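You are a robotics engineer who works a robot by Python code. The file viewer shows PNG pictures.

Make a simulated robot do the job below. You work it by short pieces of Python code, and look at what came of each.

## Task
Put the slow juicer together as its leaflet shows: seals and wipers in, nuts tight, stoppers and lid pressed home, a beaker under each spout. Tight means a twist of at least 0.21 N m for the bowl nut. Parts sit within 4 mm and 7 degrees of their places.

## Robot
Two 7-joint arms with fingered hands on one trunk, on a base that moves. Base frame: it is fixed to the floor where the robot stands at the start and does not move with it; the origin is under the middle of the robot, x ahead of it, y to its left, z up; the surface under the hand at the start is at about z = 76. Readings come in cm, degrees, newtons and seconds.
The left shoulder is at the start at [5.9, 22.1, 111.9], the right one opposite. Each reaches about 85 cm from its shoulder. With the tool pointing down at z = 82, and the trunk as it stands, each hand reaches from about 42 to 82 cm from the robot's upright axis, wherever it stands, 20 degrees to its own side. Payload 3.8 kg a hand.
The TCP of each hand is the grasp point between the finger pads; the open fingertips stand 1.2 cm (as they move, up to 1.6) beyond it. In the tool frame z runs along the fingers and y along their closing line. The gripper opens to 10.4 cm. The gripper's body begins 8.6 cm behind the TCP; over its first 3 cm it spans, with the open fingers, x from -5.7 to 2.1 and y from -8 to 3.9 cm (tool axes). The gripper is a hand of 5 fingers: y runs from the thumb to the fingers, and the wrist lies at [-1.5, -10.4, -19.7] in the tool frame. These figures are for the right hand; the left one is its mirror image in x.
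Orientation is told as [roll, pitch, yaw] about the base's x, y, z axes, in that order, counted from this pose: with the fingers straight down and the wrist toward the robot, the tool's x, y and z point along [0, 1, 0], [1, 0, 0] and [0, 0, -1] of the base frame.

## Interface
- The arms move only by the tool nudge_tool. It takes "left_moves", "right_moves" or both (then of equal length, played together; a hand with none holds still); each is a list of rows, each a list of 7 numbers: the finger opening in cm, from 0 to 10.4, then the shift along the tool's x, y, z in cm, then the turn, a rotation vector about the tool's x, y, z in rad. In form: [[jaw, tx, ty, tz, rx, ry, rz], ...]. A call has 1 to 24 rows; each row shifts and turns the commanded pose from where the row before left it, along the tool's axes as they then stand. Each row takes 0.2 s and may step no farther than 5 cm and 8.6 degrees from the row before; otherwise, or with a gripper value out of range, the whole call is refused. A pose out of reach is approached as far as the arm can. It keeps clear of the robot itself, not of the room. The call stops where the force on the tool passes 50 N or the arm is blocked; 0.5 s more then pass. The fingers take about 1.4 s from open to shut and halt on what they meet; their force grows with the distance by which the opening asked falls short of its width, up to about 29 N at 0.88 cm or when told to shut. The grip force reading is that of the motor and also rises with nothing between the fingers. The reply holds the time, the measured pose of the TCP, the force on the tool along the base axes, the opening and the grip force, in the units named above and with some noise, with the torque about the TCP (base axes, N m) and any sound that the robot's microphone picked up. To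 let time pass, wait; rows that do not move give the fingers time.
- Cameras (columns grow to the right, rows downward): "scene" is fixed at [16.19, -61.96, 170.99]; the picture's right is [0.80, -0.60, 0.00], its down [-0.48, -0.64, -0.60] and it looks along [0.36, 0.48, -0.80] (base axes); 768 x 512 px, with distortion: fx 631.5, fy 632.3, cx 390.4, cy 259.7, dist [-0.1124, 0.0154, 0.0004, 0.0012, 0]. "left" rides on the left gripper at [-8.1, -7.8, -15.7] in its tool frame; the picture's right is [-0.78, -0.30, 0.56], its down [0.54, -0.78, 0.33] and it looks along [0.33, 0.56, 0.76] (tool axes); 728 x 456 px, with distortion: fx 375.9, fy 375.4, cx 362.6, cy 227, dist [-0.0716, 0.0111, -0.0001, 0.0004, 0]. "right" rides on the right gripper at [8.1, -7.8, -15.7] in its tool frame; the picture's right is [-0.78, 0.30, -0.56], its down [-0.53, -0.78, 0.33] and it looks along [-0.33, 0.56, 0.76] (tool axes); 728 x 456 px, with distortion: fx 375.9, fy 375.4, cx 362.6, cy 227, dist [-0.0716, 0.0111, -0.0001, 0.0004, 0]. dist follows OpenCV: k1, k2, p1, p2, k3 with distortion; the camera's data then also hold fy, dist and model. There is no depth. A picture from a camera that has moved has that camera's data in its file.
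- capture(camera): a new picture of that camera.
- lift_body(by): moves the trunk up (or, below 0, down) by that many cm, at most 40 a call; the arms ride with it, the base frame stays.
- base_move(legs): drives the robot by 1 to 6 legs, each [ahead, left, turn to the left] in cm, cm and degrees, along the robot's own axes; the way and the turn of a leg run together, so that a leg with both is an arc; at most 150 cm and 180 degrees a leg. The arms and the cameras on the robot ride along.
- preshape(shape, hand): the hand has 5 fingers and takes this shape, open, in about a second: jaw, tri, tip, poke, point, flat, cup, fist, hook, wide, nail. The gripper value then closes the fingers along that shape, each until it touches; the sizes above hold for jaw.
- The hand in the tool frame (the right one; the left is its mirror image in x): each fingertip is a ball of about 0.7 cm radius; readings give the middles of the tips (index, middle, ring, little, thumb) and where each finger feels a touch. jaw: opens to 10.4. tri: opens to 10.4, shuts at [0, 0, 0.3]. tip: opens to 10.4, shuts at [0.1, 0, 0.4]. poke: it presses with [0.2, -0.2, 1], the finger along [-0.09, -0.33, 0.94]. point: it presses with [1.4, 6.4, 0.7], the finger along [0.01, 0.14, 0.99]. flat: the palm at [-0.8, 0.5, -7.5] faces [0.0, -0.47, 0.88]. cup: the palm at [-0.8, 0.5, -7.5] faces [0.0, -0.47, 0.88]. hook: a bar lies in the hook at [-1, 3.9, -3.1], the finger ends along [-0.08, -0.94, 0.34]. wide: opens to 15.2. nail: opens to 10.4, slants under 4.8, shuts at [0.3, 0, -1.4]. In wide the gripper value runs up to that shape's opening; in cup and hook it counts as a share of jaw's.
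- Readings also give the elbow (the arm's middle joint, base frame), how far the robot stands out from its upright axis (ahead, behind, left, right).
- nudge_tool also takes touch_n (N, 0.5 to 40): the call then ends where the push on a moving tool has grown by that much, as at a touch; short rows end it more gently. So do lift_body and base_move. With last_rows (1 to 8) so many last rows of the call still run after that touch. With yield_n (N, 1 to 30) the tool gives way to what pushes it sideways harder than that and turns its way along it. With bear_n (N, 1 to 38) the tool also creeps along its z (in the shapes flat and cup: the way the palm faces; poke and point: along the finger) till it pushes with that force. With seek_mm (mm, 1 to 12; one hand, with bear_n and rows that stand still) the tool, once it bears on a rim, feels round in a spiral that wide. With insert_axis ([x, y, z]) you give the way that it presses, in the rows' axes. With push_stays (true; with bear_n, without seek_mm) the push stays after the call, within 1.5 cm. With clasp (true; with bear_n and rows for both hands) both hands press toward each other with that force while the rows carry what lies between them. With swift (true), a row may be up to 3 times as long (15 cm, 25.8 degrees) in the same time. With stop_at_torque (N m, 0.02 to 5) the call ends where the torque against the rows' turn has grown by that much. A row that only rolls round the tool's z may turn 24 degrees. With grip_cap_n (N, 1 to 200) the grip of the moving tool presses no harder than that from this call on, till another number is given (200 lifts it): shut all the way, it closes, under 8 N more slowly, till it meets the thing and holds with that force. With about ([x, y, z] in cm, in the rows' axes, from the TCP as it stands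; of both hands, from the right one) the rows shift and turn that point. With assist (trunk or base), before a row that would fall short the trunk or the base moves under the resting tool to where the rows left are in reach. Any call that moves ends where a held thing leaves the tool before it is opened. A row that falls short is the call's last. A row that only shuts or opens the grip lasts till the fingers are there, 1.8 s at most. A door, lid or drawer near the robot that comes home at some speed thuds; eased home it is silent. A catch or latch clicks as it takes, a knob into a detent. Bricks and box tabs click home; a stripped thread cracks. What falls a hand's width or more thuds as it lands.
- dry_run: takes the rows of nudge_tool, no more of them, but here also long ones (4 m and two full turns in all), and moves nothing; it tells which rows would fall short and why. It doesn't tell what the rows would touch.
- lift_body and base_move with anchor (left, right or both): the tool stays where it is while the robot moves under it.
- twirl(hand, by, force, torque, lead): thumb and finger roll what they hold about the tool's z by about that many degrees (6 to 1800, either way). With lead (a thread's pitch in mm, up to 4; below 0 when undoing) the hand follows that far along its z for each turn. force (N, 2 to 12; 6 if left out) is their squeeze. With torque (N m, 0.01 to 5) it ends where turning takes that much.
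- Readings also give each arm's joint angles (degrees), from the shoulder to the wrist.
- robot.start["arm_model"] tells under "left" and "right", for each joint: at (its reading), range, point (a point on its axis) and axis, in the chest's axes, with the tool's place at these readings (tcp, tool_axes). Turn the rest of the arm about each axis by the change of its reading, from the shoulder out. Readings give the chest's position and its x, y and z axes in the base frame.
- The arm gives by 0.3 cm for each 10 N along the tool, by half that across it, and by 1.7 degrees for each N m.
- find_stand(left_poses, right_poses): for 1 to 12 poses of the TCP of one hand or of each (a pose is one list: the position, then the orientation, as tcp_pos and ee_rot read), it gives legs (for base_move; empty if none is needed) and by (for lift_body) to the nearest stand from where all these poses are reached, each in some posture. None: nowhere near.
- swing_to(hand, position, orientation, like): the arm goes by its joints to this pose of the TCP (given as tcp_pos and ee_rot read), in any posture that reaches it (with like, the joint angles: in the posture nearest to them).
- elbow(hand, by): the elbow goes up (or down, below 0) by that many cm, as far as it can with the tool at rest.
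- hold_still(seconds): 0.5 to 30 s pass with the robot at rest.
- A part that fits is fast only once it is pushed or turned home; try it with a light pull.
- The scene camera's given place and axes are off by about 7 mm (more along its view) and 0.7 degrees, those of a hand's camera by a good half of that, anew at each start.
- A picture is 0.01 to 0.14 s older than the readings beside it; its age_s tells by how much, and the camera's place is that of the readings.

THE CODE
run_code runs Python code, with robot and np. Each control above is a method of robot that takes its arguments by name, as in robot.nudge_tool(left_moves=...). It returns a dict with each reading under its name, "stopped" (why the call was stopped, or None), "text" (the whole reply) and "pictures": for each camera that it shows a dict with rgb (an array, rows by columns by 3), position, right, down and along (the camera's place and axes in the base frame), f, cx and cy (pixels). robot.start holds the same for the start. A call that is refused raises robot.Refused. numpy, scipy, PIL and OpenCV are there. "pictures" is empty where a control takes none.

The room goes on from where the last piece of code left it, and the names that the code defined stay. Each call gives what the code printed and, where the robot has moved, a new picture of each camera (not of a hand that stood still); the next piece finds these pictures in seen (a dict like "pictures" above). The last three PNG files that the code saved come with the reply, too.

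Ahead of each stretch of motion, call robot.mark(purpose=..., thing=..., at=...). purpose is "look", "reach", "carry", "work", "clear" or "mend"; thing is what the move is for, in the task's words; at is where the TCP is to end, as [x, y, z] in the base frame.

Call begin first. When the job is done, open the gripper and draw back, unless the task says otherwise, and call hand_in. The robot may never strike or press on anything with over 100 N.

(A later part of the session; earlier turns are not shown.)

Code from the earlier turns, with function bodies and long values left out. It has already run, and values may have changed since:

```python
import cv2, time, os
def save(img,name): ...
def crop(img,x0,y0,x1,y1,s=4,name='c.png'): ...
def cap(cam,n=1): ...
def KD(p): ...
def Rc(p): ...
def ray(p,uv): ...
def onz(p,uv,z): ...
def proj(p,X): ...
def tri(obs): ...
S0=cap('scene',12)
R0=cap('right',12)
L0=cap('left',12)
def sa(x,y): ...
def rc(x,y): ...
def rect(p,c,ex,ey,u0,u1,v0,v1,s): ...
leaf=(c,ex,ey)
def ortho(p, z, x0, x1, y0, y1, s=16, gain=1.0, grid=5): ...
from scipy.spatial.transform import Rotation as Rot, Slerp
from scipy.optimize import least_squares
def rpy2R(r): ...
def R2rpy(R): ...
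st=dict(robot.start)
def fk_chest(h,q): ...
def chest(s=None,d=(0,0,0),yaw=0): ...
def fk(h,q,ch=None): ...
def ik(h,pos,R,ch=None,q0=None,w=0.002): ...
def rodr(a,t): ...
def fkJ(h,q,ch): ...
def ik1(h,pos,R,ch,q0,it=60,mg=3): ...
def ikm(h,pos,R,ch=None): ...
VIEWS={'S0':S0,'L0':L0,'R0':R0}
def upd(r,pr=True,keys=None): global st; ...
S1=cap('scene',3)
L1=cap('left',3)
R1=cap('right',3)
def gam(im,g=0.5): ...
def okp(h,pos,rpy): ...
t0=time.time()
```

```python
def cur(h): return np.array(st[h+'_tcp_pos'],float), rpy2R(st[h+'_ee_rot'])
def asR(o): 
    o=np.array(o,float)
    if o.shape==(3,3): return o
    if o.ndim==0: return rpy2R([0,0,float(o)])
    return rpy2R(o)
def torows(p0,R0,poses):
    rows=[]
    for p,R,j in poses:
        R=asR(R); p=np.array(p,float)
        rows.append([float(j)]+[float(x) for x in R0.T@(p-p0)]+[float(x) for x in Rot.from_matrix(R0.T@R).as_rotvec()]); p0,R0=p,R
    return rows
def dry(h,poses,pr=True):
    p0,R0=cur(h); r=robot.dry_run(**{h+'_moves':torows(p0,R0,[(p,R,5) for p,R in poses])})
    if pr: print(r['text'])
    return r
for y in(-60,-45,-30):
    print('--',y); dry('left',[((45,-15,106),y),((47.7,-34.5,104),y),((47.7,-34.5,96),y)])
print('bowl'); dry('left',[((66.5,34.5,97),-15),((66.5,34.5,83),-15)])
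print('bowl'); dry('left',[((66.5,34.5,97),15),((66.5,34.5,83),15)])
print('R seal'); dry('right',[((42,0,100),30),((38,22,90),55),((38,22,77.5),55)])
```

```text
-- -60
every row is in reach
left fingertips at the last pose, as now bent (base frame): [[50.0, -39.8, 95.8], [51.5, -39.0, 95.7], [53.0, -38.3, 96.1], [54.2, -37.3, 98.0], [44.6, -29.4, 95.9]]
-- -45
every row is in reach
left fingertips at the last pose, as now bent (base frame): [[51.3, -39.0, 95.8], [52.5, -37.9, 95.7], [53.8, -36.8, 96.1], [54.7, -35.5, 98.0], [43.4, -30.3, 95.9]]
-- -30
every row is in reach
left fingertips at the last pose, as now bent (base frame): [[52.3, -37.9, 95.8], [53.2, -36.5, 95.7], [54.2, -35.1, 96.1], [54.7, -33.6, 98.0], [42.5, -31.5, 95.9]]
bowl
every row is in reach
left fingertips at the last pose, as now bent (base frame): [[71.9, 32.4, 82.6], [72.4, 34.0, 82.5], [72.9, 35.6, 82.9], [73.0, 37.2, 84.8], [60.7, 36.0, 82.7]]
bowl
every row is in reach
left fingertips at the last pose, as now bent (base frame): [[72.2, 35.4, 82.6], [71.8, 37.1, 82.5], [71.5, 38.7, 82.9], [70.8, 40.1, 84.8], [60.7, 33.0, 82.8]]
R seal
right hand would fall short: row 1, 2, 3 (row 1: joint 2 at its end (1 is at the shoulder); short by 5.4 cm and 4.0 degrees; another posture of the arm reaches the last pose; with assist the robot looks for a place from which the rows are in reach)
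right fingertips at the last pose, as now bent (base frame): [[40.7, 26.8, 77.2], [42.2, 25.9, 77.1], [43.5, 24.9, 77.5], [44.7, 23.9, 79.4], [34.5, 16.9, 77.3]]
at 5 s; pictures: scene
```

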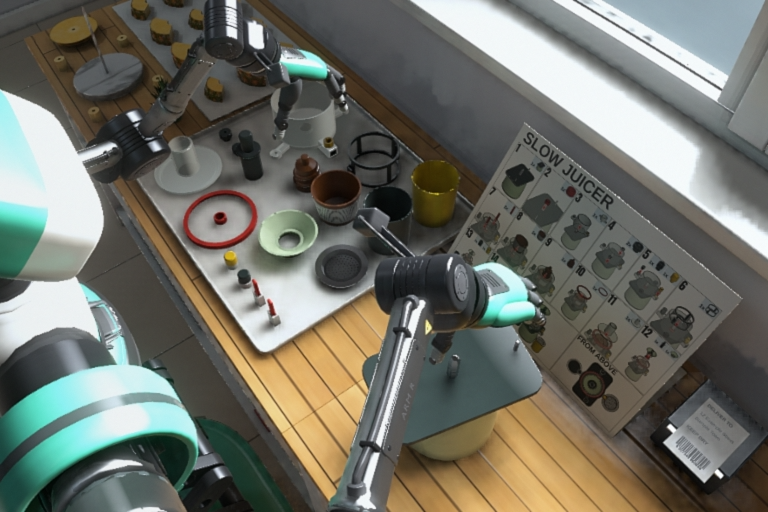

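```python
from scipy.ndimage import map_coordinates, gaussian_filter
for k,v in VIEWS.items(): v['cam']={'S':'scene','L':'left','R':'right'}[k[0]]; v['name']=k
CAL={'scene':np.zeros(6),'left':np.zeros(6),'right':np.zeros(6)}; VD={}
def corr(p,cal=None,vd=None):
    "camera with the calibration (camera-frame shift cm, rotvec deg) and per-view correction applied"
    d=(cal if cal is not None else CAL[p['cam']])+(vd if vd is not None else VD.get(p.get('name'),0))
    R=Rc(p); q=dict(p); q['position']=np.array(p['position'])+R.T@d[:3]
    R2=cv2.Rodrigues(np.radians(d[3:]))[0].T@R; q['right'],q['down'],q['along']=R2; return q
def fproj(p,X):
    c=(X-p['position'])@np.array([p['right'],p['down'],p['along']]).T; x=c[:,0]/c[:,2]; y=c[:,1]/c[:,2]; r2=x*x+y*y; k1,k2,p1,p2,k3=p['dist']
    g=1+k1*r2+k2*r2*r2; return np.c_[p['f']*(x*g+2*p1*x*y+p2*(r2+2*x*x))+p['cx'],p['fy']*(y*g+p1*(r2+2*y*y)+2*p2*x*y)+p['cy']]
def V(n): return corr(VIEWS[n])
def circ(c,r,n=72,a0=0,a1=360):
    a=np.radians(np.linspace(a0,a1,n,endpoint=(a1-a0<360))); return np.c_[c[0]+r*np.cos(a),c[1]+r*np.sin(a),np.full(n,c[2])]
def show(p,box=None,s=4,curves=(),pts=(),name='a.png',g=1.0,uvs=(),grid=0):
    H,W=p['rgb'].shape[:2]; x0,y0,x1,y1=[int(v) for v in (box or (0,0,W,H))]; x0=max(x0,0);y0=max(y0,0);x1=min(x1,W);y1=min(y1,H)
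    im=cv2.resize(p.get('avg',p['rgb'])[y0:y1,x0:x1].astype(np.float32),None,fx=s,fy=s,interpolation=cv2.INTER_CUBIC); im=gam(im,g)
    T=lambda uv:(np.array(uv).reshape(-1,2)-[x0,y0]+.5)*s-.5
    cols=[(0,255,255),(255,0,255),(0,255,0),(255,255,0),(255,128,0),(80,80,255)]
    for i,cv in enumerate(curves):
        for u in T(fproj(p,np.array(cv,float))):
            if np.all(np.abs(u)<1e4): cv2.circle(im,(int(u[0]*16),int(u[1]*16)),16,cols[i%6],-1,cv2.LINE_AA,4)
    for i,X_ in enumerate(pts):
        u=T(fproj(p,np.array([X_],float)))[0]; cv2.drawMarker(im,(int(round(u[0])),int(round(u[1]))),cols[i%6],cv2.MARKER_CROSS,14,1)
    for uv in uvs:
        for u in T(uv): cv2.circle(im,(int(u[0]*16),int(u[1]*16)),16,(255,40,40),-1,cv2.LINE_AA,4)
    if grid:
        for x in range(-(-x0//grid)*grid,x1,grid):
            u=int((x-x0+.5)*s); cv2.line(im,(u,0),(u,10),(255,255,0),1); cv2.putText(im,str(x),(u+2,22),0,.45,(255,255,0),1)
        for y in range(-(-y0//grid)*grid,y1,grid):
            u=int((y-y0+.5)*s); cv2.line(im,(0,u),(10,u),(255,255,0),1); cv2.putText(im,str(y),(12,u+5),0,.45,(255,255,0),1)
    if name: save(im,name)
    return im
ini={'hop':[('L0',(621,381)),('L1',(530,416)),('S1',(288,233))],'str':[('L0',(524.5,264)),('L1',(449,306)),('S1',(336,186))],'bd':[('L0',(614,152.5)),('L1',(525,206)),('R0',(58,59)),('S1',(387,205))],'by':[('L0',(543,80)),('L1',(470,132)),('S1',(435.5,177))],'sieve':[('L1',(610,326)),('S1',(341.5,266))],'cage':[('L0',(434,202)),('L1',(379,241)),('S1',(373,150))]}
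for k,o in ini.items(): print(k,*tri([(V(n),uv) for n,uv in o]))
show(V('S1'),(120,70,480,360),4,name='a.png',g=.7,grid=20)
show(V('L1'),(280,60,728,456),3,name='b.png',g=.7,grid=20)
show(V('R1'),(0,0,420,456),3,name='c.png',g=.7,grid=20)
```

```text
hop [45.59  8.24 80.43] [array([1.7, 2.6]), array([-1.4,  7. ]), array([ 4.3, -0.2])]
str [57.05  9.52 84.78] [array([3.2, 0.8]), array([-2.5,  3.7]), array([ 2.3, -0.5])]
bd [60.9  -1.57 87.04] [array([ 3. , -0.6]), array([-0.9,  2.8]), array([-4.2,  1. ]), array([ 3. , -1.3])]
by [71.43 -1.47 87.28] [array([ 1.2, -0.5]), array([-1.3,  0.7]), array([0.2, 0.1])]
sieve [49.95 -2.09 78.01] [array([1.1, 4.4]), array([ 2.1, -0.7])]
cage [68.64 14.19 83.82] [array([3. , 0.3]), array([-2.7,  1.6]), array([ 1.1, -0.3])]
at 5 s; pictures: a.png, b.png, c.png
```

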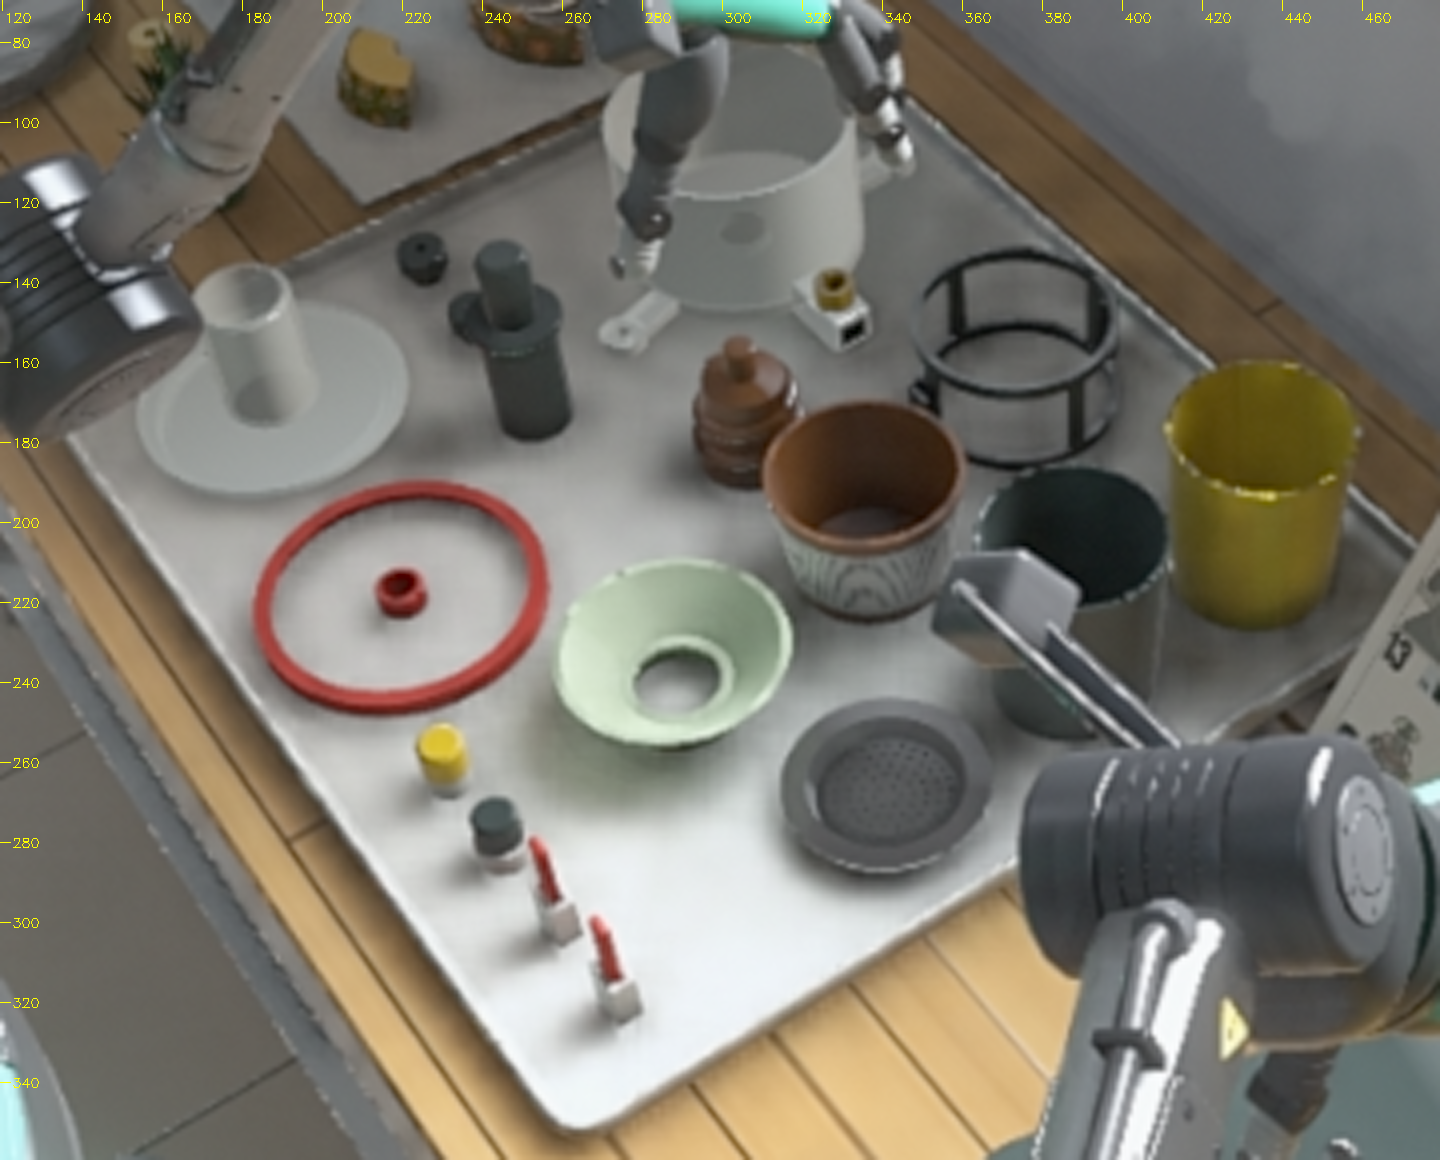

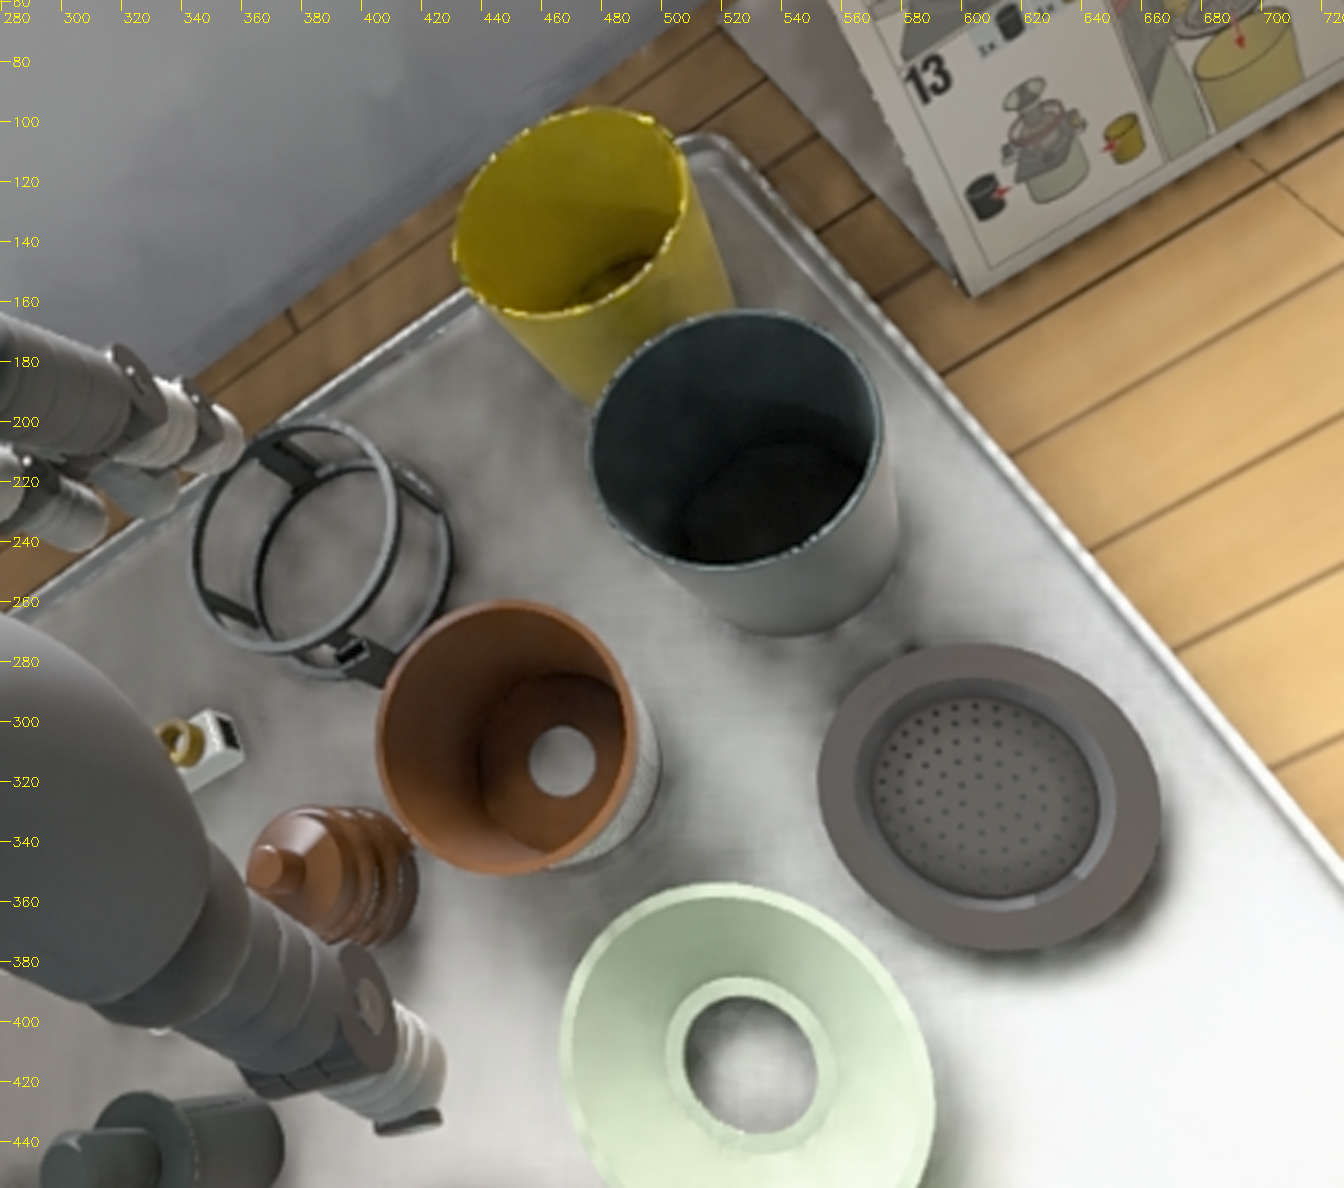

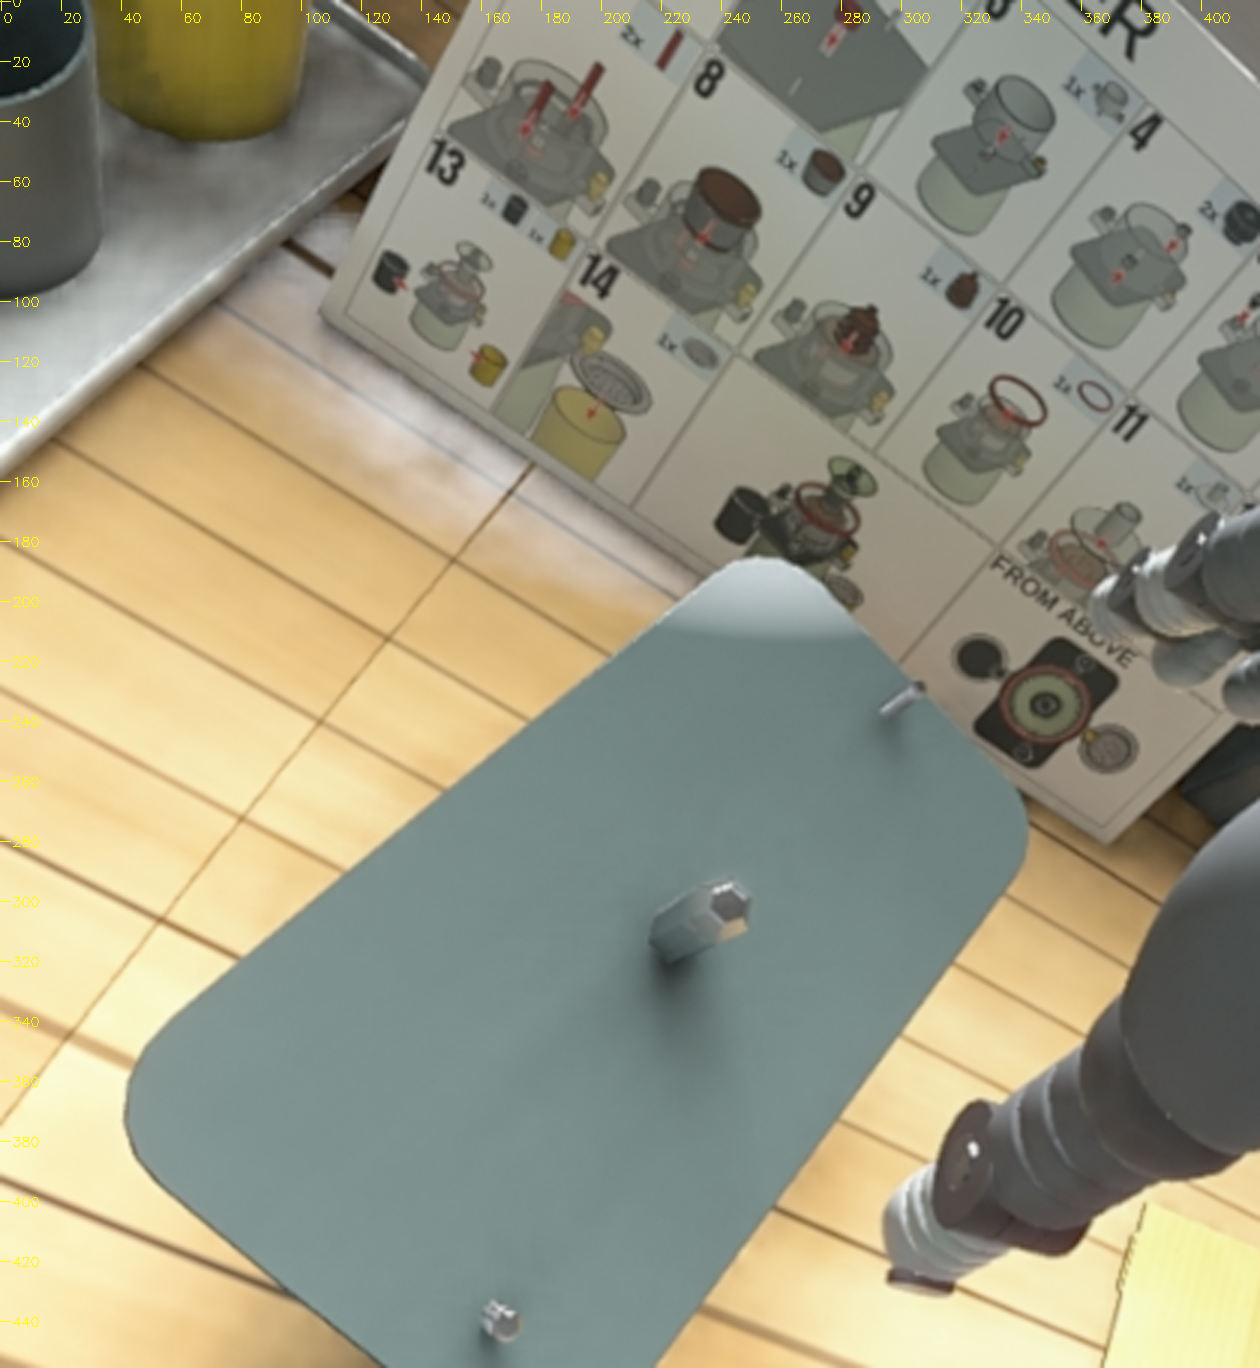

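```python
def fimg(p,sig=0.6):
    if '_f' not in p: 
        f=np.sqrt(np.clip(p.get('avg',p['rgb']).astype(np.float32),0,255)/255)*255
        p['_f']=cv2.GaussianBlur(f,(0,0),sig)
    return p['_f']
def edges(p,uv,nrm,win=3,thr=3,pol=0,ch=None,wc=True):
    f=fimg(VIEWS.get(p.get('name'),p)); t=np.arange(-win-1,win+1.01,.25); G=(uv[:,None,:]+t[None,:,None]*nrm[:,None,:]).astype(np.float32)
    tg=np.c_[-nrm[:,1],nrm[:,0]].astype(np.float32)[:,None,:]
    pr=sum(cv2.remap(f,(G+k*tg)[...,0],(G+k*tg)[...,1],cv2.INTER_CUBIC) for k in(-.7,0,.7))/3
    g=(pr[:,4:]-pr[:,:-4]); tt=t[2:-2]
    if ch is not None: m=g@np.array(ch,float); m=m*pol if pol else np.abs(m)
    elif pol: m=g.mean(2)*pol*1.73
    else: m=np.linalg.norm(g,axis=2)
    w=np.exp(-.5*(tt/(win*1.0))**2) if wc else np.ones_like(tt)
    pk=np.zeros_like(m); pk[:,1:-1]=np.where((m[:,1:-1]>=m[:,:-2])&(m[:,1:-1]>m[:,2:]),m[:,1:-1],0)
    i=(pk*w).argmax(1); r=np.arange(len(uv)); ok=(pk[r,i]>thr); i=np.clip(i,1,len(tt)-2)
    a,b,c_=m[r,i-1],m[r,i],m[r,i+1]; d=tt[i]+.25*.5*(a-c_)/np.minimum(a-2*b+c_,-1e-6)
    H,W=f.shape[:2]; out=uv+d[:,None]*nrm; ok&=(out[:,0]>2)&(out[:,0]<W-3)&(out[:,1]>2)&(out[:,1]<H-3)&(np.abs(d)<=win+.3)
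    return out,ok
def cres(p,x,uv):
    "signed pixel distance of uv from the level circle x=(cx,cy,cz,r)"
    Q=onz(p,uv,x[2]).reshape(-1,3); a=np.arctan2(Q[:,1]-x[1],Q[:,0]-x[0])
    f=lambda a:fproj(p,np.c_[x[0]+x[3]*np.cos(a),x[1]+x[3]*np.sin(a),np.full(len(a),x[2])])
    u=f(a); t=f(a+.01)-f(a-.01); t/=np.linalg.norm(t,axis=1,keepdims=True)
    return (uv-u)[:,0]*-t[:,1]+(uv-u)[:,1]*t[:,0]
def cedges(p,x,win,arcs=((0,360),),step=4,**kw):
    a=np.radians(np.concatenate([np.arange(a0,a1,step) for a0,a1 in arcs]))
    f=lambda a,r:fproj(p,np.c_[x[0]+r*np.cos(a),x[1]+r*np.sin(a),np.full(len(a),x[2])])
    u=f(a,x[3]); t=f(a+.01,x[3])-f(a-.01,x[3]); t/=np.linalg.norm(t,axis=1,keepdims=True); n=np.c_[-t[:,1],t[:,0]]
    n*=np.sign(((f(a,x[3]*1.01)-u)*n).sum(1))[:,None]
    o,ok=edges(p,u,n,win,**kw); return o[ok]
def lockc(p,x,wins=(6,4,2,1.5),free=(0,1,3),tol=.7,**kw):
    x=np.array(x,float); free=list(free)
    for w in wins:
        uv=cedges(p,x,w,**kw)
        def f(v):
            y=x.copy(); y[free]=v; return cres(p,y,uv)
        x[free]=least_squares(f,x[free],loss='cauchy',f_scale=max(w/5,.4)).x
    r=cres(p,x,uv); k=np.abs(r)<tol
    return x,uv[k],(int(k.sum()),len(k),round(float(r[k].std()),2))
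FT={}
def addc(name,x,views,**kw):
    F=FT.setdefault(name,{'type':'c','x':np.array(x,float),'obs':{}})
    for v in views:
        k=dict(kw)
        if isinstance(v,tuple): v,k2=v; k.update(k2)
        y,uv,q=lockc(V(v),k.pop('x',x),**k); F['obs'][v]=uv; print(name,v,y,q)
def at(v,uv,z,r): return list(onz(V(v),uv,z))+[r]
addc('hop',[45.6,8.2,80.4,5.4],[('L0',dict(x=at('L0',(620,379),80.4,5.4))),('L1',dict(x=at('L1',(528,414),80.4,5.4))),('S1',dict(x=at('S1',(288,233),80.4,5.4),wins=(3,2,1.5)))],ch=(-.5,1,-.5),pol=-1,thr=1)
addc('sieve',[50,-2,78,5],[('L1',dict(x=at('L1',(608,324),78,5))),('S1',dict(x=at('S1',(341.5,266),78,5),wins=(3,2,1.5))),('L0',dict(x=at('L1',(608,324),78,5))),('R0',dict(x=at('L1',(608,324),78,5)))],pol=1)
addc('strhole',[58,10,76.6,1.3],[('L0',dict(x=at('L0',(535,278),76.6,1.3))),('L1',dict(x=at('L1',(467,313),76.6,1.3)))],pol=-1,wins=(3,2,1.5),step=10)
addc('bd',[61,-1.6,87,4.3],[('L0',dict(x=at('L0',(614,153),87,4.2))),('L1',dict(x=at('L1',(525,206),87,4.2))),('R0',dict(x=at('R0',(58,59),87,4.2))),('S1',dict(x=at('S1',(387,205),87,4.2),wins=(3,2,1.5)))],pol=1)
addc('by',[71.4,-1.5,87.2,4.3],[('L0',dict(x=at('L0',(543,80),87.2,4.2))),('L1',dict(x=at('L1',(470,132),87.2,4.2))),('S1',dict(x=at('S1',(435.5,177),87.2,4.2),wins=(3,2,1.5)))],pol=1,ch=(.5,.7,.5))
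addc('str',[57,9.5,84,4.5],[('L0',dict(x=at('L0',(524.5,264),84,4.5))),('L1',dict(x=at('L1',(448,305),84,4.5))),('S1',dict(x=at('S1',(336,187),84,4.5),wins=(3,2,1.5)))],ch=(1,0,-1),pol=-1)
for v,b,s,n in(('L1',(280,60,728,456),3,'a.png'),('L0',(380,20,728,456),3,'b.png'),('S1',(240,140,480,300),6,'c.png')):
    show(V(v),b,s,uvs=[F['obs'][v] for F in FT.values() if v in F['obs']],name=n,g=.7)
```

```text
hop L0 [46.06  8.69 80.4   5.29] (43, 57, 0.31)
hop L1 [46.33  8.32 80.4   5.5 ] (51, 62, 0.34)
hop S1 [44.96  8.85 80.4   5.79] (78, 90, 0.29)
sieve L1 [50.51 -2.08 78.    4.88] (37, 69, 0.35)
sieve S1 [49.69 -1.67 78.    4.81] (71, 77, 0.26)
sieve L0 [50.5  -2.33 78.    5.19] (28, 47, 0.26)
sieve R0 [50.14 -1.12 78.    5.78] (22, 30, 0.3)
strhole L0 [58.13  9.99 76.6   1.33] (36, 36, 0.11)
strhole L1 [58.23  9.86 76.6   1.33] (36, 36, 0.1)
bd L0 [61.33 -1.24 87.    4.05] (90, 90, 0.2)
bd L1 [61.4  -1.57 87.    4.05] (90, 90, 0.16)
bd R0 [61.56 -1.71 87.    4.06] (87, 90, 0.29)
bd S1 [60.7  -1.22 87.    4.13] (71, 71, 0.16)
by L0 [71.79 -1.19 87.2   3.99] (76, 90, 0.26)
by L1 [71.89 -1.56 87.2   4.  ] (74, 90, 0.22)
by S1 [71.5  -1.17 87.2   4.06] (73, 90, 0.3)
str L0 [57.85  9.95 84.    4.59] (84, 87, 0.25)
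str L1 [57.9   9.59 84.    4.59] (75, 83, 0.24)
str S1 [56.75 10.19 84.    4.41] (70, 75, 0.19)
at 5 s; pictures: a.png, b.png, c.png
```

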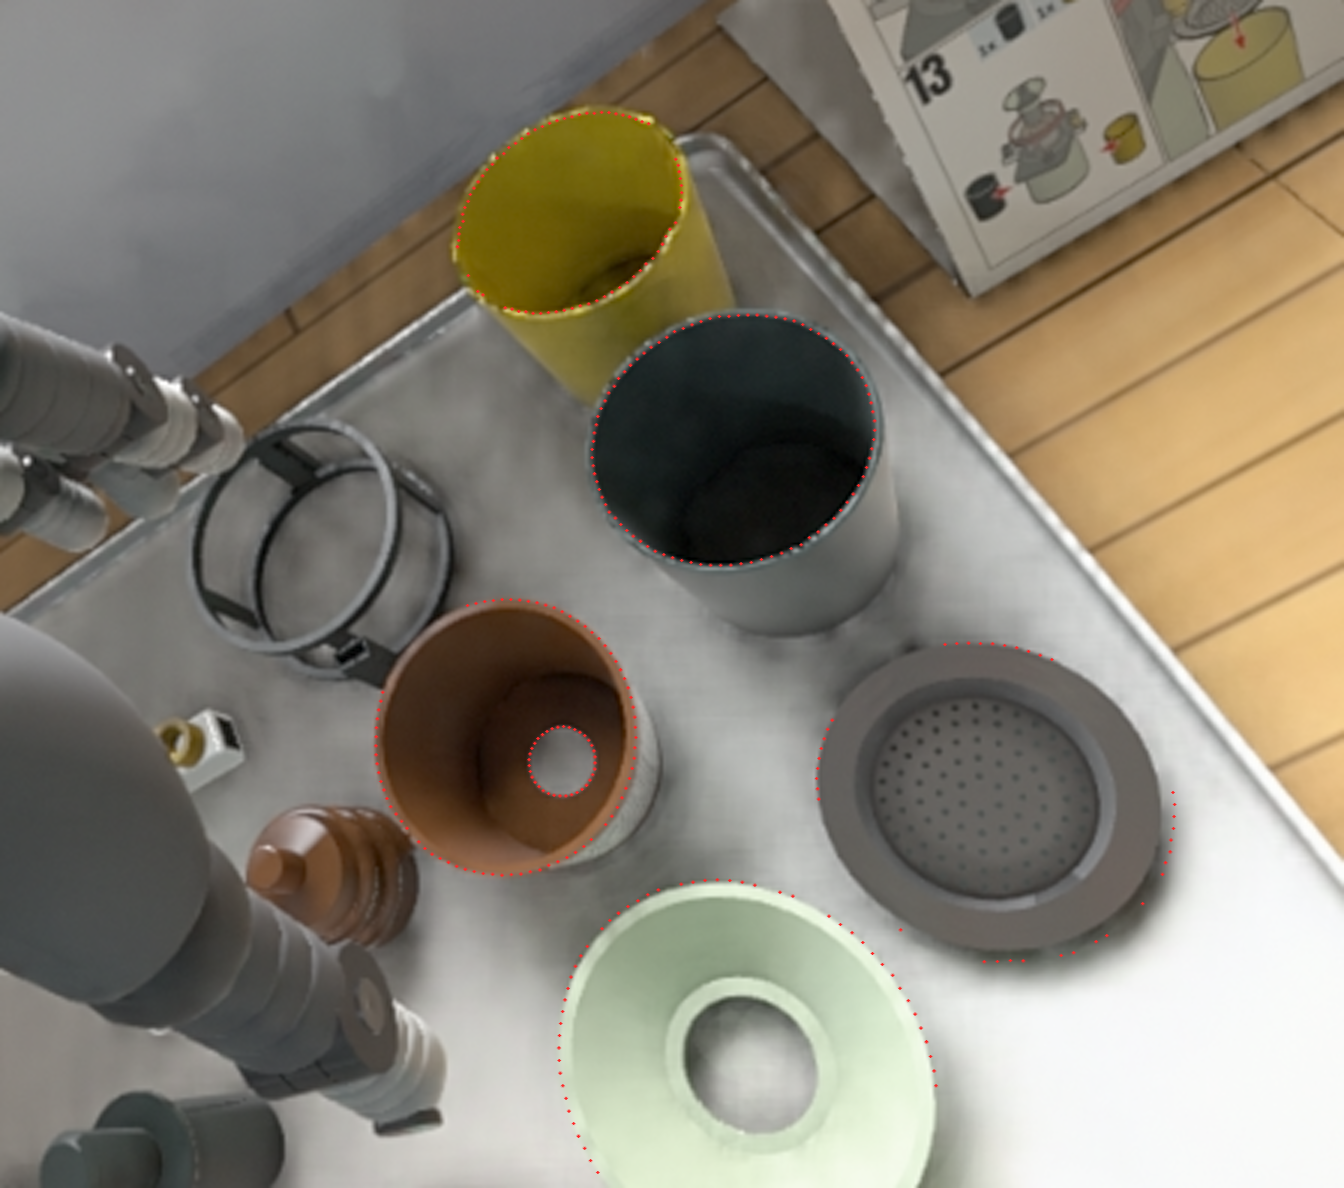

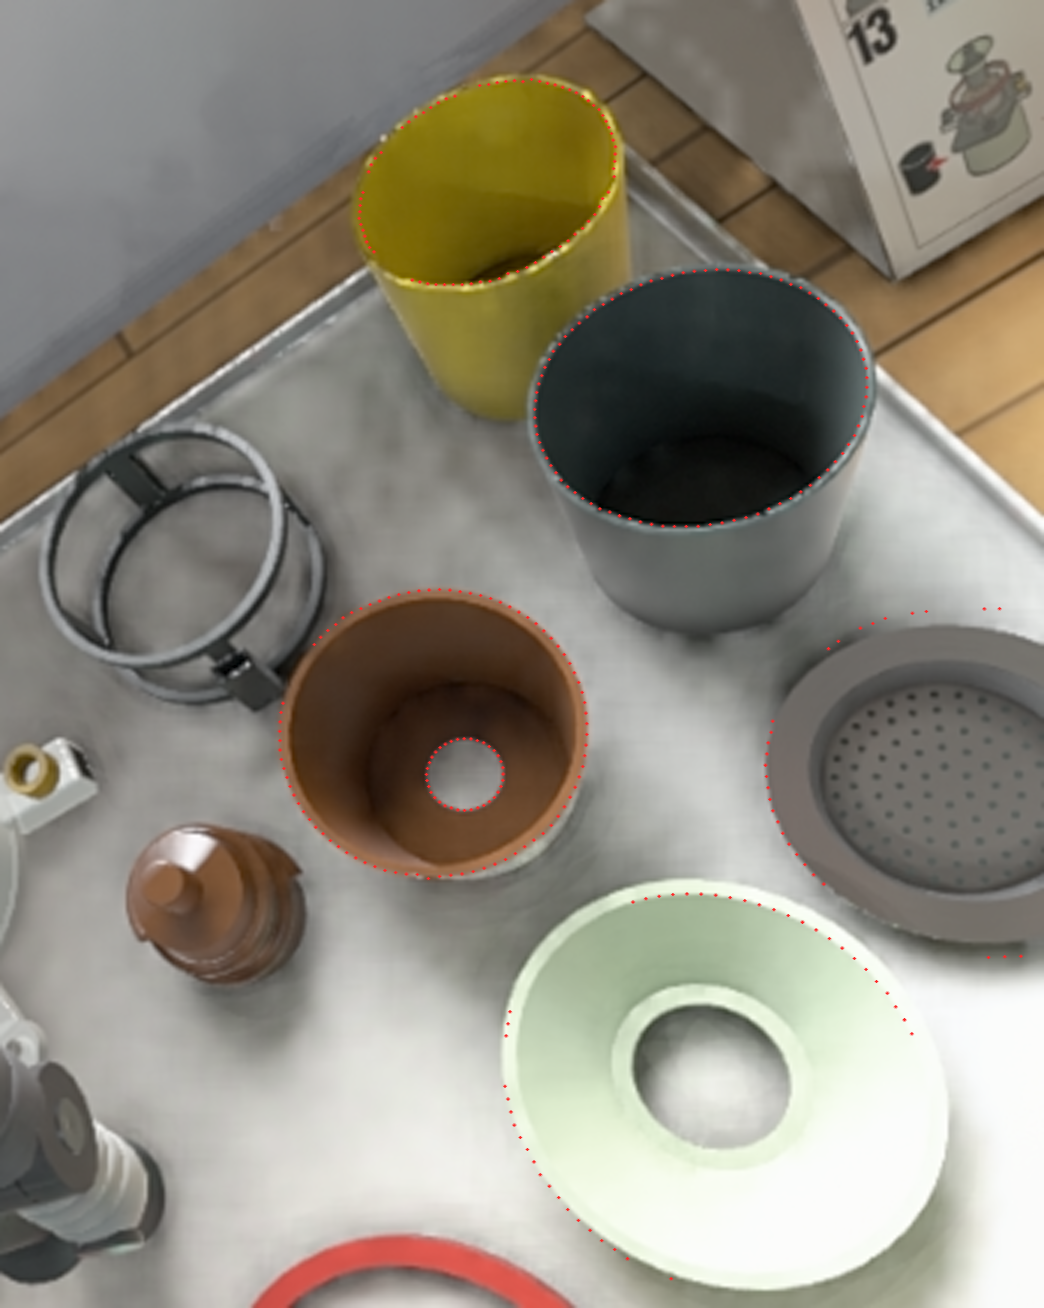

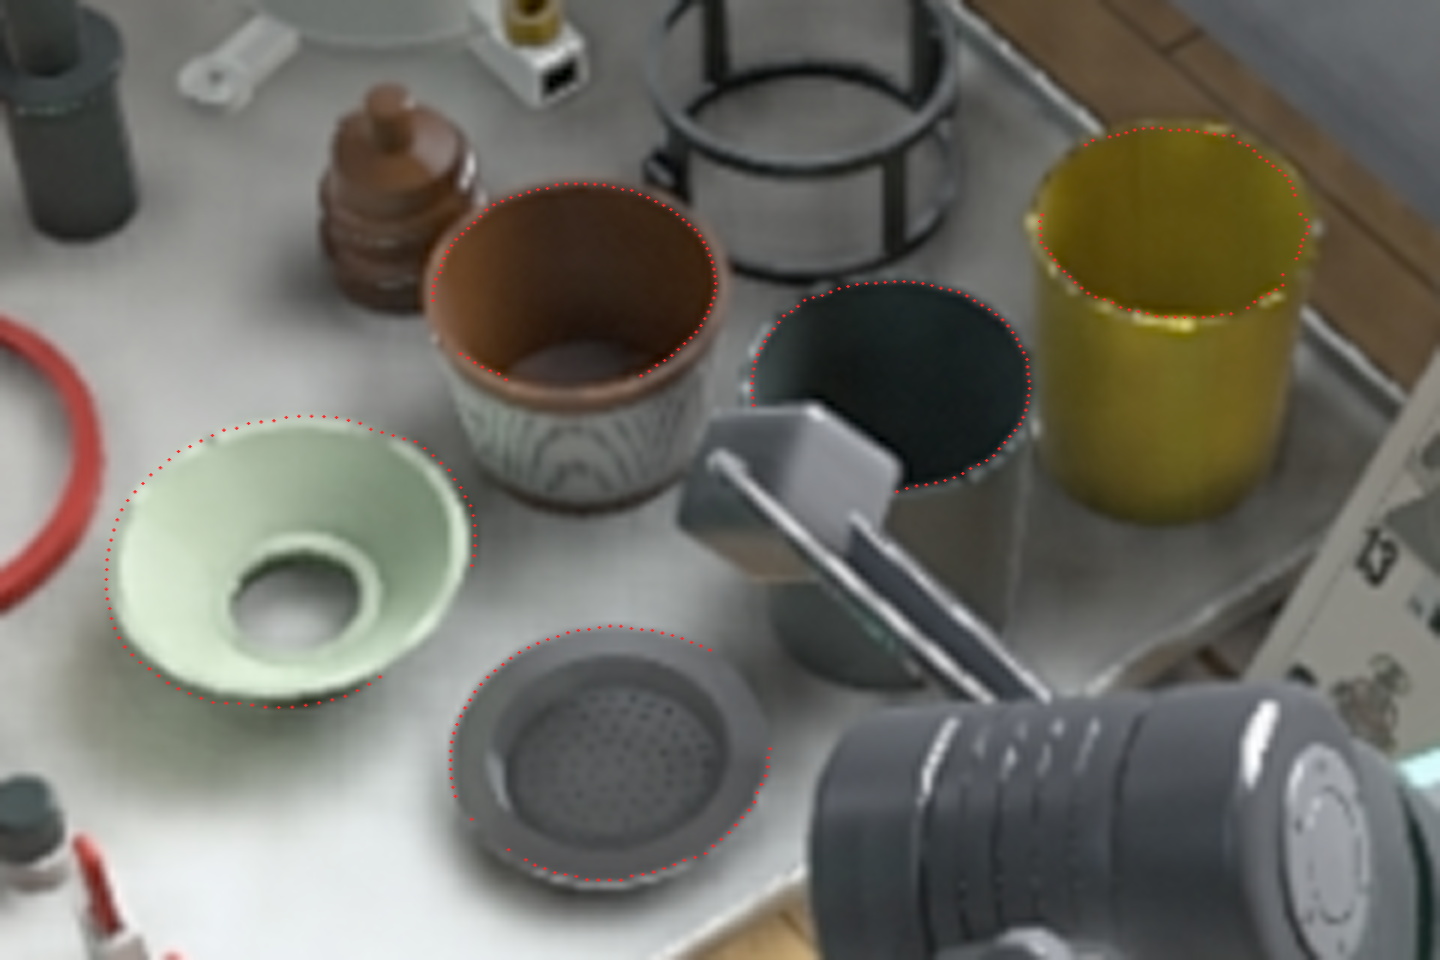

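```python
from scipy.sparse import lil_matrix
for k in('hop','sieve'): FT.pop(k)
addc('hop',[45.6,8.2,80.4,5.5],[('L0',dict(x=[46.25,8.5,80.4,5.5])),('L1',dict(x=[46.33,8.3,80.4,5.5])),('S1',dict(x=[44.96,8.85,80.4,5.55]))],pol=-1,wins=(3,2,1.5),thr=5)
addc('sieve',[50,-2,78,4.7],[('L1',dict(x=[50.6,-1.9,78,4.65])),('S1',dict(x=[49.69,-1.67,78,4.8]))],wins=(4,3,1.5),thr=5)
def gray(p):
    v=VIEWS[p['name']]
    if '_g' not in v: v['_g']=fimg(v).mean(2)
    return v['_g']
def patch(p,X,ex,ey,h,s):
    t=np.arange(-h,h+1)/s; U,W_=np.meshgrid(t,t); Q=(X+U[...,None]*ex+W_[...,None]*ey).reshape(-1,3)
    if ((Q-p['position'])@p['along']).min()<3: return None
    uv=fproj(p,Q).reshape(U.shape+(2,)).astype(np.float32); g=gray(p)
    c=uv[h,h]
    if not(6<c[0]<g.shape[1]-7 and 6<c[1]<g.shape[0]-7): return None
    d=(X-p['position']); 
    if d@p['along']/np.linalg.norm(d)<0.6: return None
    im=cv2.remap(g,uv[...,0],uv[...,1],cv2.INTER_CUBIC,borderMode=cv2.BORDER_REPLICATE); im=cv2.GaussianBlur(im,(0,0),1.0); return im-cv2.GaussianBlur(im,(0,0),6)
def match(F,v,srch=12,thr=.8):
    ref=V(F['ref']); ex,ey=F['ax']; s=F.get('s',10); h=F.get('h',12); n=np.cross(ex,ey)
    d=ray(ref,F['obs'][F['ref']])[0]; X=ref['position']+d*((F['x']-ref['position'])@n)/(d@n)
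    A=patch(ref,X,ex,ey,h,s); p=V(v); B=patch(p,X,ex,ey,h+srch,s)
    if A is None or B is None: return None
    m=cv2.matchTemplate(B,A,cv2.TM_CCOEFF_NORMED); _,mx,_,(i,j)=cv2.minMaxLoc(m)
    if mx<thr or not(0<i<2*srch and 0<j<2*srch): return None
    w=m[j-1:j+2,i-1:i+2]; g=np.array([w[1,2]-w[1,0],w[2,1]-w[0,1]])/2; Hh=np.array([[w[1,2]+w[1,0]-2*w[1,1],(w[2,2]+w[0,0]-w[0,2]-w[2,0])/4],[0,w[2,1]+w[0,1]-2*w[1,1]]]); Hh[1,0]=Hh[0,1]
    if np.linalg.eigvalsh(Hh).max()>-0.012: return None
    o=-np.linalg.solve(Hh,g)
    return fproj(p,(X+(i+o[0]-srch)/s*ex+(j+o[1]-srch)/s*ey)[None])[0]
def addp(name,ref,X,ax,plane=None,**kw):
    FT[name]=dict(type='p',x=np.array(X,float),ref=ref,ax=ax,plane=plane,obs={ref:fproj(V(ref),np.array([X],float))[0]},**kw)
def matchall(views,**kw):
    for v in views:
        n=0
        for k,F in FT.items():
            if F['type']=='p' and 'ax' in F and v!=F['ref']:
                u=match(F,v,**kw)
                if u is not None: F['obs'][v]=u; n+=1
                else: F['obs'].pop(v,None)
        print(v,'matched',n)
c,ex,ey=leaf
i=0
for u in np.arange(-12,27,3.2):
    for w in np.arange(-10,17,3.2):
        for ref in('R1','R0'):
            X_=c+u*ex+w*ey; uv=fproj(V(ref),X_[None])[0]
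            if not(10<uv[0]<718 and 10<uv[1]<446): continue
            if uv[0]>350 and uv[1]>140: continue
            if X_[2]<77.5: continue
            addp('lf%d'%i,ref,X_,(ex,ey),'leaf'); i+=1; break
TX=(np.array([1.,0,0]),np.array([0,1.,0]))
for i,uv in enumerate([(168,165),(150,187),(129,212.5),(106,240),(80,273),(53.5,306),(22,344)]): addp('tb%d'%i,'R1',onz(V('R1'),uv,76),TX,'table')
for i,uv in enumerate([(376,163)]): addp('tbl%d'%i,'L1',onz(V('L1'),uv,76),TX,'table')
matchall(['S0','S1','L0','L1','R0','R1'],srch=16,thr=.75)
def addm(name,obs,plane=None):
    X_,e=tri([(V(v),uv) for v,uv in obs.items()]); FT[name]=dict(type='p',x=X_,plane=plane,obs={v:np.array(u,float) for v,u in obs.items()},sig=.6)
addm('shaft_top',{'R0':rc(1005,1050),'R1':rc(728,902),'S0':sa(63,987)})
addm('aug_top',{'L0':(260+525/3-1/3,20+887/3-1/3),'L1':(280+268/3-1/3,60+866/3-1/3),'S1':(120+738/4-.375,70+347/4-.375)})
ZT=[76.0]
def BA(names=None,views=None,fixcal=False,pr=True,zsig=.5):
    names=[k for k in (names or FT) if len([v for v in FT[k]['obs'] if views is None or v in views])>=(1 if FT[k]['type']=='c' or FT[k].get('fix') else 2)]
    vs=sorted({v for k in names for v in FT[k]['obs'] if views is None or v in views}); hv=[v for v in vs if VIEWS[v]['cam']!='scene']
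    x0=[];ix={}
    def add(k,v): ix[k]=slice(len(x0),len(x0)+len(v)); x0.extend(v)
    for c_ in CAL: add(c_,CAL[c_])
    for v in hv: add('v'+v,VD.get(v,np.zeros(6)))
    add('zt',ZT)
    for k in names:
        add('f'+k,FT[k]['x'])
        if FT[k]['type']=='c':
            for v in FT[k]['obs']:
                if v in vs: add('r'+k+v,[0.])
    x0=np.array(x0,float); byv={v:[k for k in names if v in FT[k]['obs']] for v in vs}
    cal0={k:v.copy() for k,v in CAL.items()}
    def res(x,struct=False):
        out=[];S=[]
        def put(r,keys,tag=None): out.append(np.ravel(r)); S.append((keys,tag))
        for c_ in CAL:
            if fixcal: put((x[ix[c_]]-cal0[c_])*1e3,[c_])
            else: put(x[ix[c_]]/(np.array([.4,.4,.7,.4,.4,.4]) if c_=='scene' else np.array([.25,.25,.35,.25,.25,.25])),[c_])
        for v in hv: put(x[ix['v'+v]]/(np.array([.1,.1,.1,.1,.1,.1])*VIEWS[v].get('ns',1)),['v'+v])
        put((x[ix['zt']]-76)/zsig,['zt'])
        for k in names:
            F=FT[k]
            if F.get('plane')=='table': put((x[ix['f'+k]][2]-x[ix['zt']])/.02,['f'+k,'zt'])
            if F.get('prior') is not None: put((x[ix['f'+k]]-F['prior'][0])/F['prior'][1],['f'+k])
        for v in vs:
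            P_=VIEWS[v]; p=corr(P_,x[ix[P_['cam']]],x[ix['v'+v]] if v in hv else np.zeros(6)); ck=[P_['cam']]+(['v'+v] if v in hv else [])
            pk=[k for k in byv[v] if FT[k]['type']=='p']
            if pk:
                U=fproj(p,np.array([x[ix['f'+k]] for k in pk]))
                for k,u in zip(pk,U):
                    r=(u-FT[k]['obs'][v])/FT[k].get('sig',.3); n=r@r; put(r*np.sqrt(np.log1p(n/4)*4/(n+1e-12)),ck+['f'+k],(k,v,u-FT[k]['obs'][v]))
            for k in byv[v]:
                F=FT[k]
                if F['type']=='c':
                    uv=F['obs'][v]; uv=uv[::max(1,len(uv)//24)]; y=x[ix['f'+k]]; b=x[ix['r'+k+v]]; r=cres(p,y,uv)+b
                    put(r/.3*np.sqrt(min(1,8/len(uv))),ck+['f'+k,'r'+k+v],(k,v,r)); put(b/(1. if P_['cam']=='scene' else .4),['r'+k+v])
        return (out,S) if struct else np.concatenate(out)
    out,S=res(x0,True); M=lil_matrix((sum(map(len,out)),len(x0)),dtype=int); i=0
    for o,(keys,_) in zip(out,S):
        for k in keys: M[i:i+len(o),ix[k]]=1
        i+=len(o)
    from scipy.optimize._numdiff import approx_derivative,group_columns
    M=M.tocsr(); grp=group_columns(M); x=x0.copy(); lam=1e-3; r=res(x)
    for it in range(14):
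        J=approx_derivative(res,x,method='2-point',abs_step=1e-5,sparsity=(M,grp),f0=r); Hh=(J.T@J).toarray(); g=J.T@r
        for _ in range(8):
            d=-np.linalg.solve(Hh+lam*np.eye(len(x)),g); r2=res(x+d)
            if r2@r2<r@r: break
            lam=lam*10+.1
        imp=r@r-r2@r2
        if imp>0: x=x+d; r=r2; lam/=10
        if imp<.05: break
    sd=np.sqrt(np.diag(np.linalg.inv(Hh+1e-6*np.eye(len(x)))))
    for c_ in CAL: CAL[c_]=x[ix[c_]].copy()
    for v in hv: VD[v]=x[ix['v'+v]].copy()
    ZT[0]=x[ix['zt']][0]
    for k in names: FT[k]['x']=x[ix['f'+k]].copy(); FT[k]['sd']=sd[ix['f'+k]]
    if pr:
        print('cost',round(r@r),len(r),'zt',round(ZT[0],2),sd[ix['zt']])
        for c_ in CAL: print(c_,CAL[c_],sd[ix[c_]])
        out,S=res(x,True)
        for v in (vs if pr is True else pr):
            e=np.array([np.linalg.norm(t[2]) for _,t in S if t and t[1]==v and FT[t[0]]['type']=='p'])
            print(v,VD.get(v,''),'pts',len(e),np.round(np.median(e),2) if len(e) else '',[(t[0],round(float(np.sqrt((t[2]**2).mean())),2)) for _,t in S if t and t[1]==v and (FT[t[0]]['type']=='c' or np.linalg.norm(t[2])>1.2)])
def feats(*pre):
    for k,F in FT.items():
        if (not pre and not k.startswith(('lf','tb','w'))) or (pre and k.startswith(pre)): print(k,F['x'],F.get('sd',''),list(F['obs']))
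t0=time.time(); BA(); matchall(['S0','S1','L0','L1','R0','R1'],srch=6); BA(); print(time.time()-t0); feats(); feats('tb')
```

```text
hop L0 [46.21  8.47 80.4   5.47] (84, 84, 0.12)
hop L1 [46.28  8.35 80.4   5.47] (53, 53, 0.12)
hop S1 [45.01  9.07 80.4   5.61] (75, 76, 0.15)
sieve L1 [50.73 -2.07 78.    4.73] (85, 88, 0.16)
sieve S1 [49.6  -1.76 78.    4.88] (79, 85, 0.28)
S0 matched 63
S1 matched 56
L0 matched 3
L1 matched 11
R0 matched 52
R1 matched 1
cost 739 1095 zt 75.49 [0.32]
scene [-0.08  0.06  1.31 -0.02  0.56  0.69] [0.26 0.23 0.46 0.11 0.15 0.16]
left [-0.25 -0.18 -0.09 -0.29  0.14 -0.06] [0.2  0.19 0.23 0.16 0.16 0.15]
right [ 0.15  0.24 -0.21  0.04  0.3  -0.17] [0.19 0.18 0.21 0.15 0.16 0.15]
L0 [ 0.01 -0.02  0.01  0.03 -0.   -0.  ] pts 4 0.58 [('lf5', 269.12), ('strhole', 0.12), ('bd', 0.23), ('by', 0.19), ('str', 0.25), ('hop', 0.14)]
L1 [-0.05 -0.01 -0.01 -0.07  0.02 -0.01] pts 13 0.12 [('lf5', 196.72), ('lf6', 178.45), ('lf20', 201.86), ('strhole', 0.1), ('bd', 0.18), ('by', 0.19), ('str', 0.25), ('hop', 0.14), ('sieve', 0.15)]
R0 [-0.06  0.03 -0.06  0.04  0.04 -0.06] pts 63 0.1 [('lf5', 60.74), ('lf6', 53.22), ('lf20', 50.99), ('lf82', 13.87), ('tb0', 5.84), ('bd', 0.27)]
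R1 [ 0.08  0.01  0.04 -0.03  0.01  0.03] pts 64 0.15 [('lf2', 0.86)]
S0  pts 64 0.07 [('lf4', 4.66), ('lf78', 3.33), ('lf79', 3.15), ('lf82', 83.17)]
S1  pts 57 0.07 [('lf5', 102.72), ('lf78', 3.32), ('lf79', 3.15), ('lf82', 83.35), ('bd', 0.19), ('by', 0.3), ('str', 0.26), ('hop', 0.13), ('sieve', 0.28)]
S0 matched 61
S1 matched 55
L0 matched 2
L1 matched 7
R0 matched 45
R1 matched 1
cost 144 1057 zt 75.6 [0.32]
scene [-0.03  0.19  1.4   0.12  0.54  0.6 ] [0.26 0.22 0.46 0.1  0.15 0.16]
left [-0.28 -0.18 -0.1  -0.29  0.03 -0.12] [0.2  0.19 0.23 0.16 0.15 0.15]
right [ 0.07  0.24 -0.18  0.21  0.32 -0.13] [0.19 0.18 0.21 0.15 0.16 0.15]
L0 [ 0.   -0.01 -0.    0.03 -0.   -0.01] pts 3 0.09 [('strhole', 0.11), ('bd', 0.23), ('by', 0.19), ('str', 0.26), ('hop', 0.14)]
L1 [-0.05 -0.02 -0.01 -0.07  0.01 -0.01] pts 9 0.07 [('strhole', 0.1), ('bd', 0.18), ('by', 0.19), ('str', 0.26), ('hop', 0.14), ('sieve', 0.15)]
R0 [-0.06  0.02 -0.06  0.04  0.03 -0.07] pts 56 0.09 [('bd', 0.26)]
R1 [ 0.07  0.02  0.04 -0.01  0.02  0.05] pts 60 0.12 []
S0  pts 62 0.06 []
S1  pts 56 0.06 [('bd', 0.19), ('by', 0.3), ('str', 0.27), ('hop', 0.13), ('sieve', 0.29)]
9.914576768875122
strhole [58.26 10.12 76.55  1.34] [0.26 0.26 0.36 0.03] ['L0', 'L1']
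bd [61.95 -1.4  86.2   4.19] [0.25 0.22 0.27 0.03] ['L0', 'L1', 'R0', 'S1']
by [72.88 -1.34 86.23  4.12] [0.29 0.23 0.28 0.04] ['L0', 'L1', 'S1']
str [58.28 10.12 83.11  4.72] [0.25 0.25 0.3  0.04] ['L0', 'L1', 'S1']
hop [46.27  8.55 80.27  5.53] [0.23 0.24 0.31 0.04] ['L0', 'L1', 'S1']
sieve [50.83 -1.95 77.45  4.82] [0.23 0.22 0.32 0.05] ['L1', 'S1']
shaft_top [ 47.96 -34.68  94.3 ] [0.22 0.22 0.28] ['R0', 'R1', 'S0']
aug_top [57.67 20.07 83.67] [0.28 0.33 0.42] ['L0', 'L1', 'S1']
tb0 [ 64.21 -21.81  75.6 ] [0.27 0.22 0.32] ['R1', 'S0']
tb1 [ 60.34 -21.84  75.6 ] [0.26 0.21 0.32] ['R1', 'S0', 'R0']
tb2 [ 56.25 -21.83  75.6 ] [0.24 0.21 0.32] ['R1', 'R0']
tb3 [ 52.22 -21.81  75.6 ] [0.23 0.21 0.32] ['R1', 'R0']
tb4 [ 47.92 -21.86  75.6 ] [0.22 0.21 0.32] ['R1', 'R0']
tb5 [ 44.   -21.85  75.6 ] [0.22 0.21 0.32] ['R1', 'R0']
tb6 [ 39.88 -21.73  75.6 ] [0.22 0.21 0.32] ['R1', 'R0', 'S0', 'S1']
tbl0 [86.82 12.85 75.6 ] [0.39 0.3  0.32] ['L1', 'S0', 'S1', 'L0']
at 5 s; pictures: none, as the robot has not moved
```

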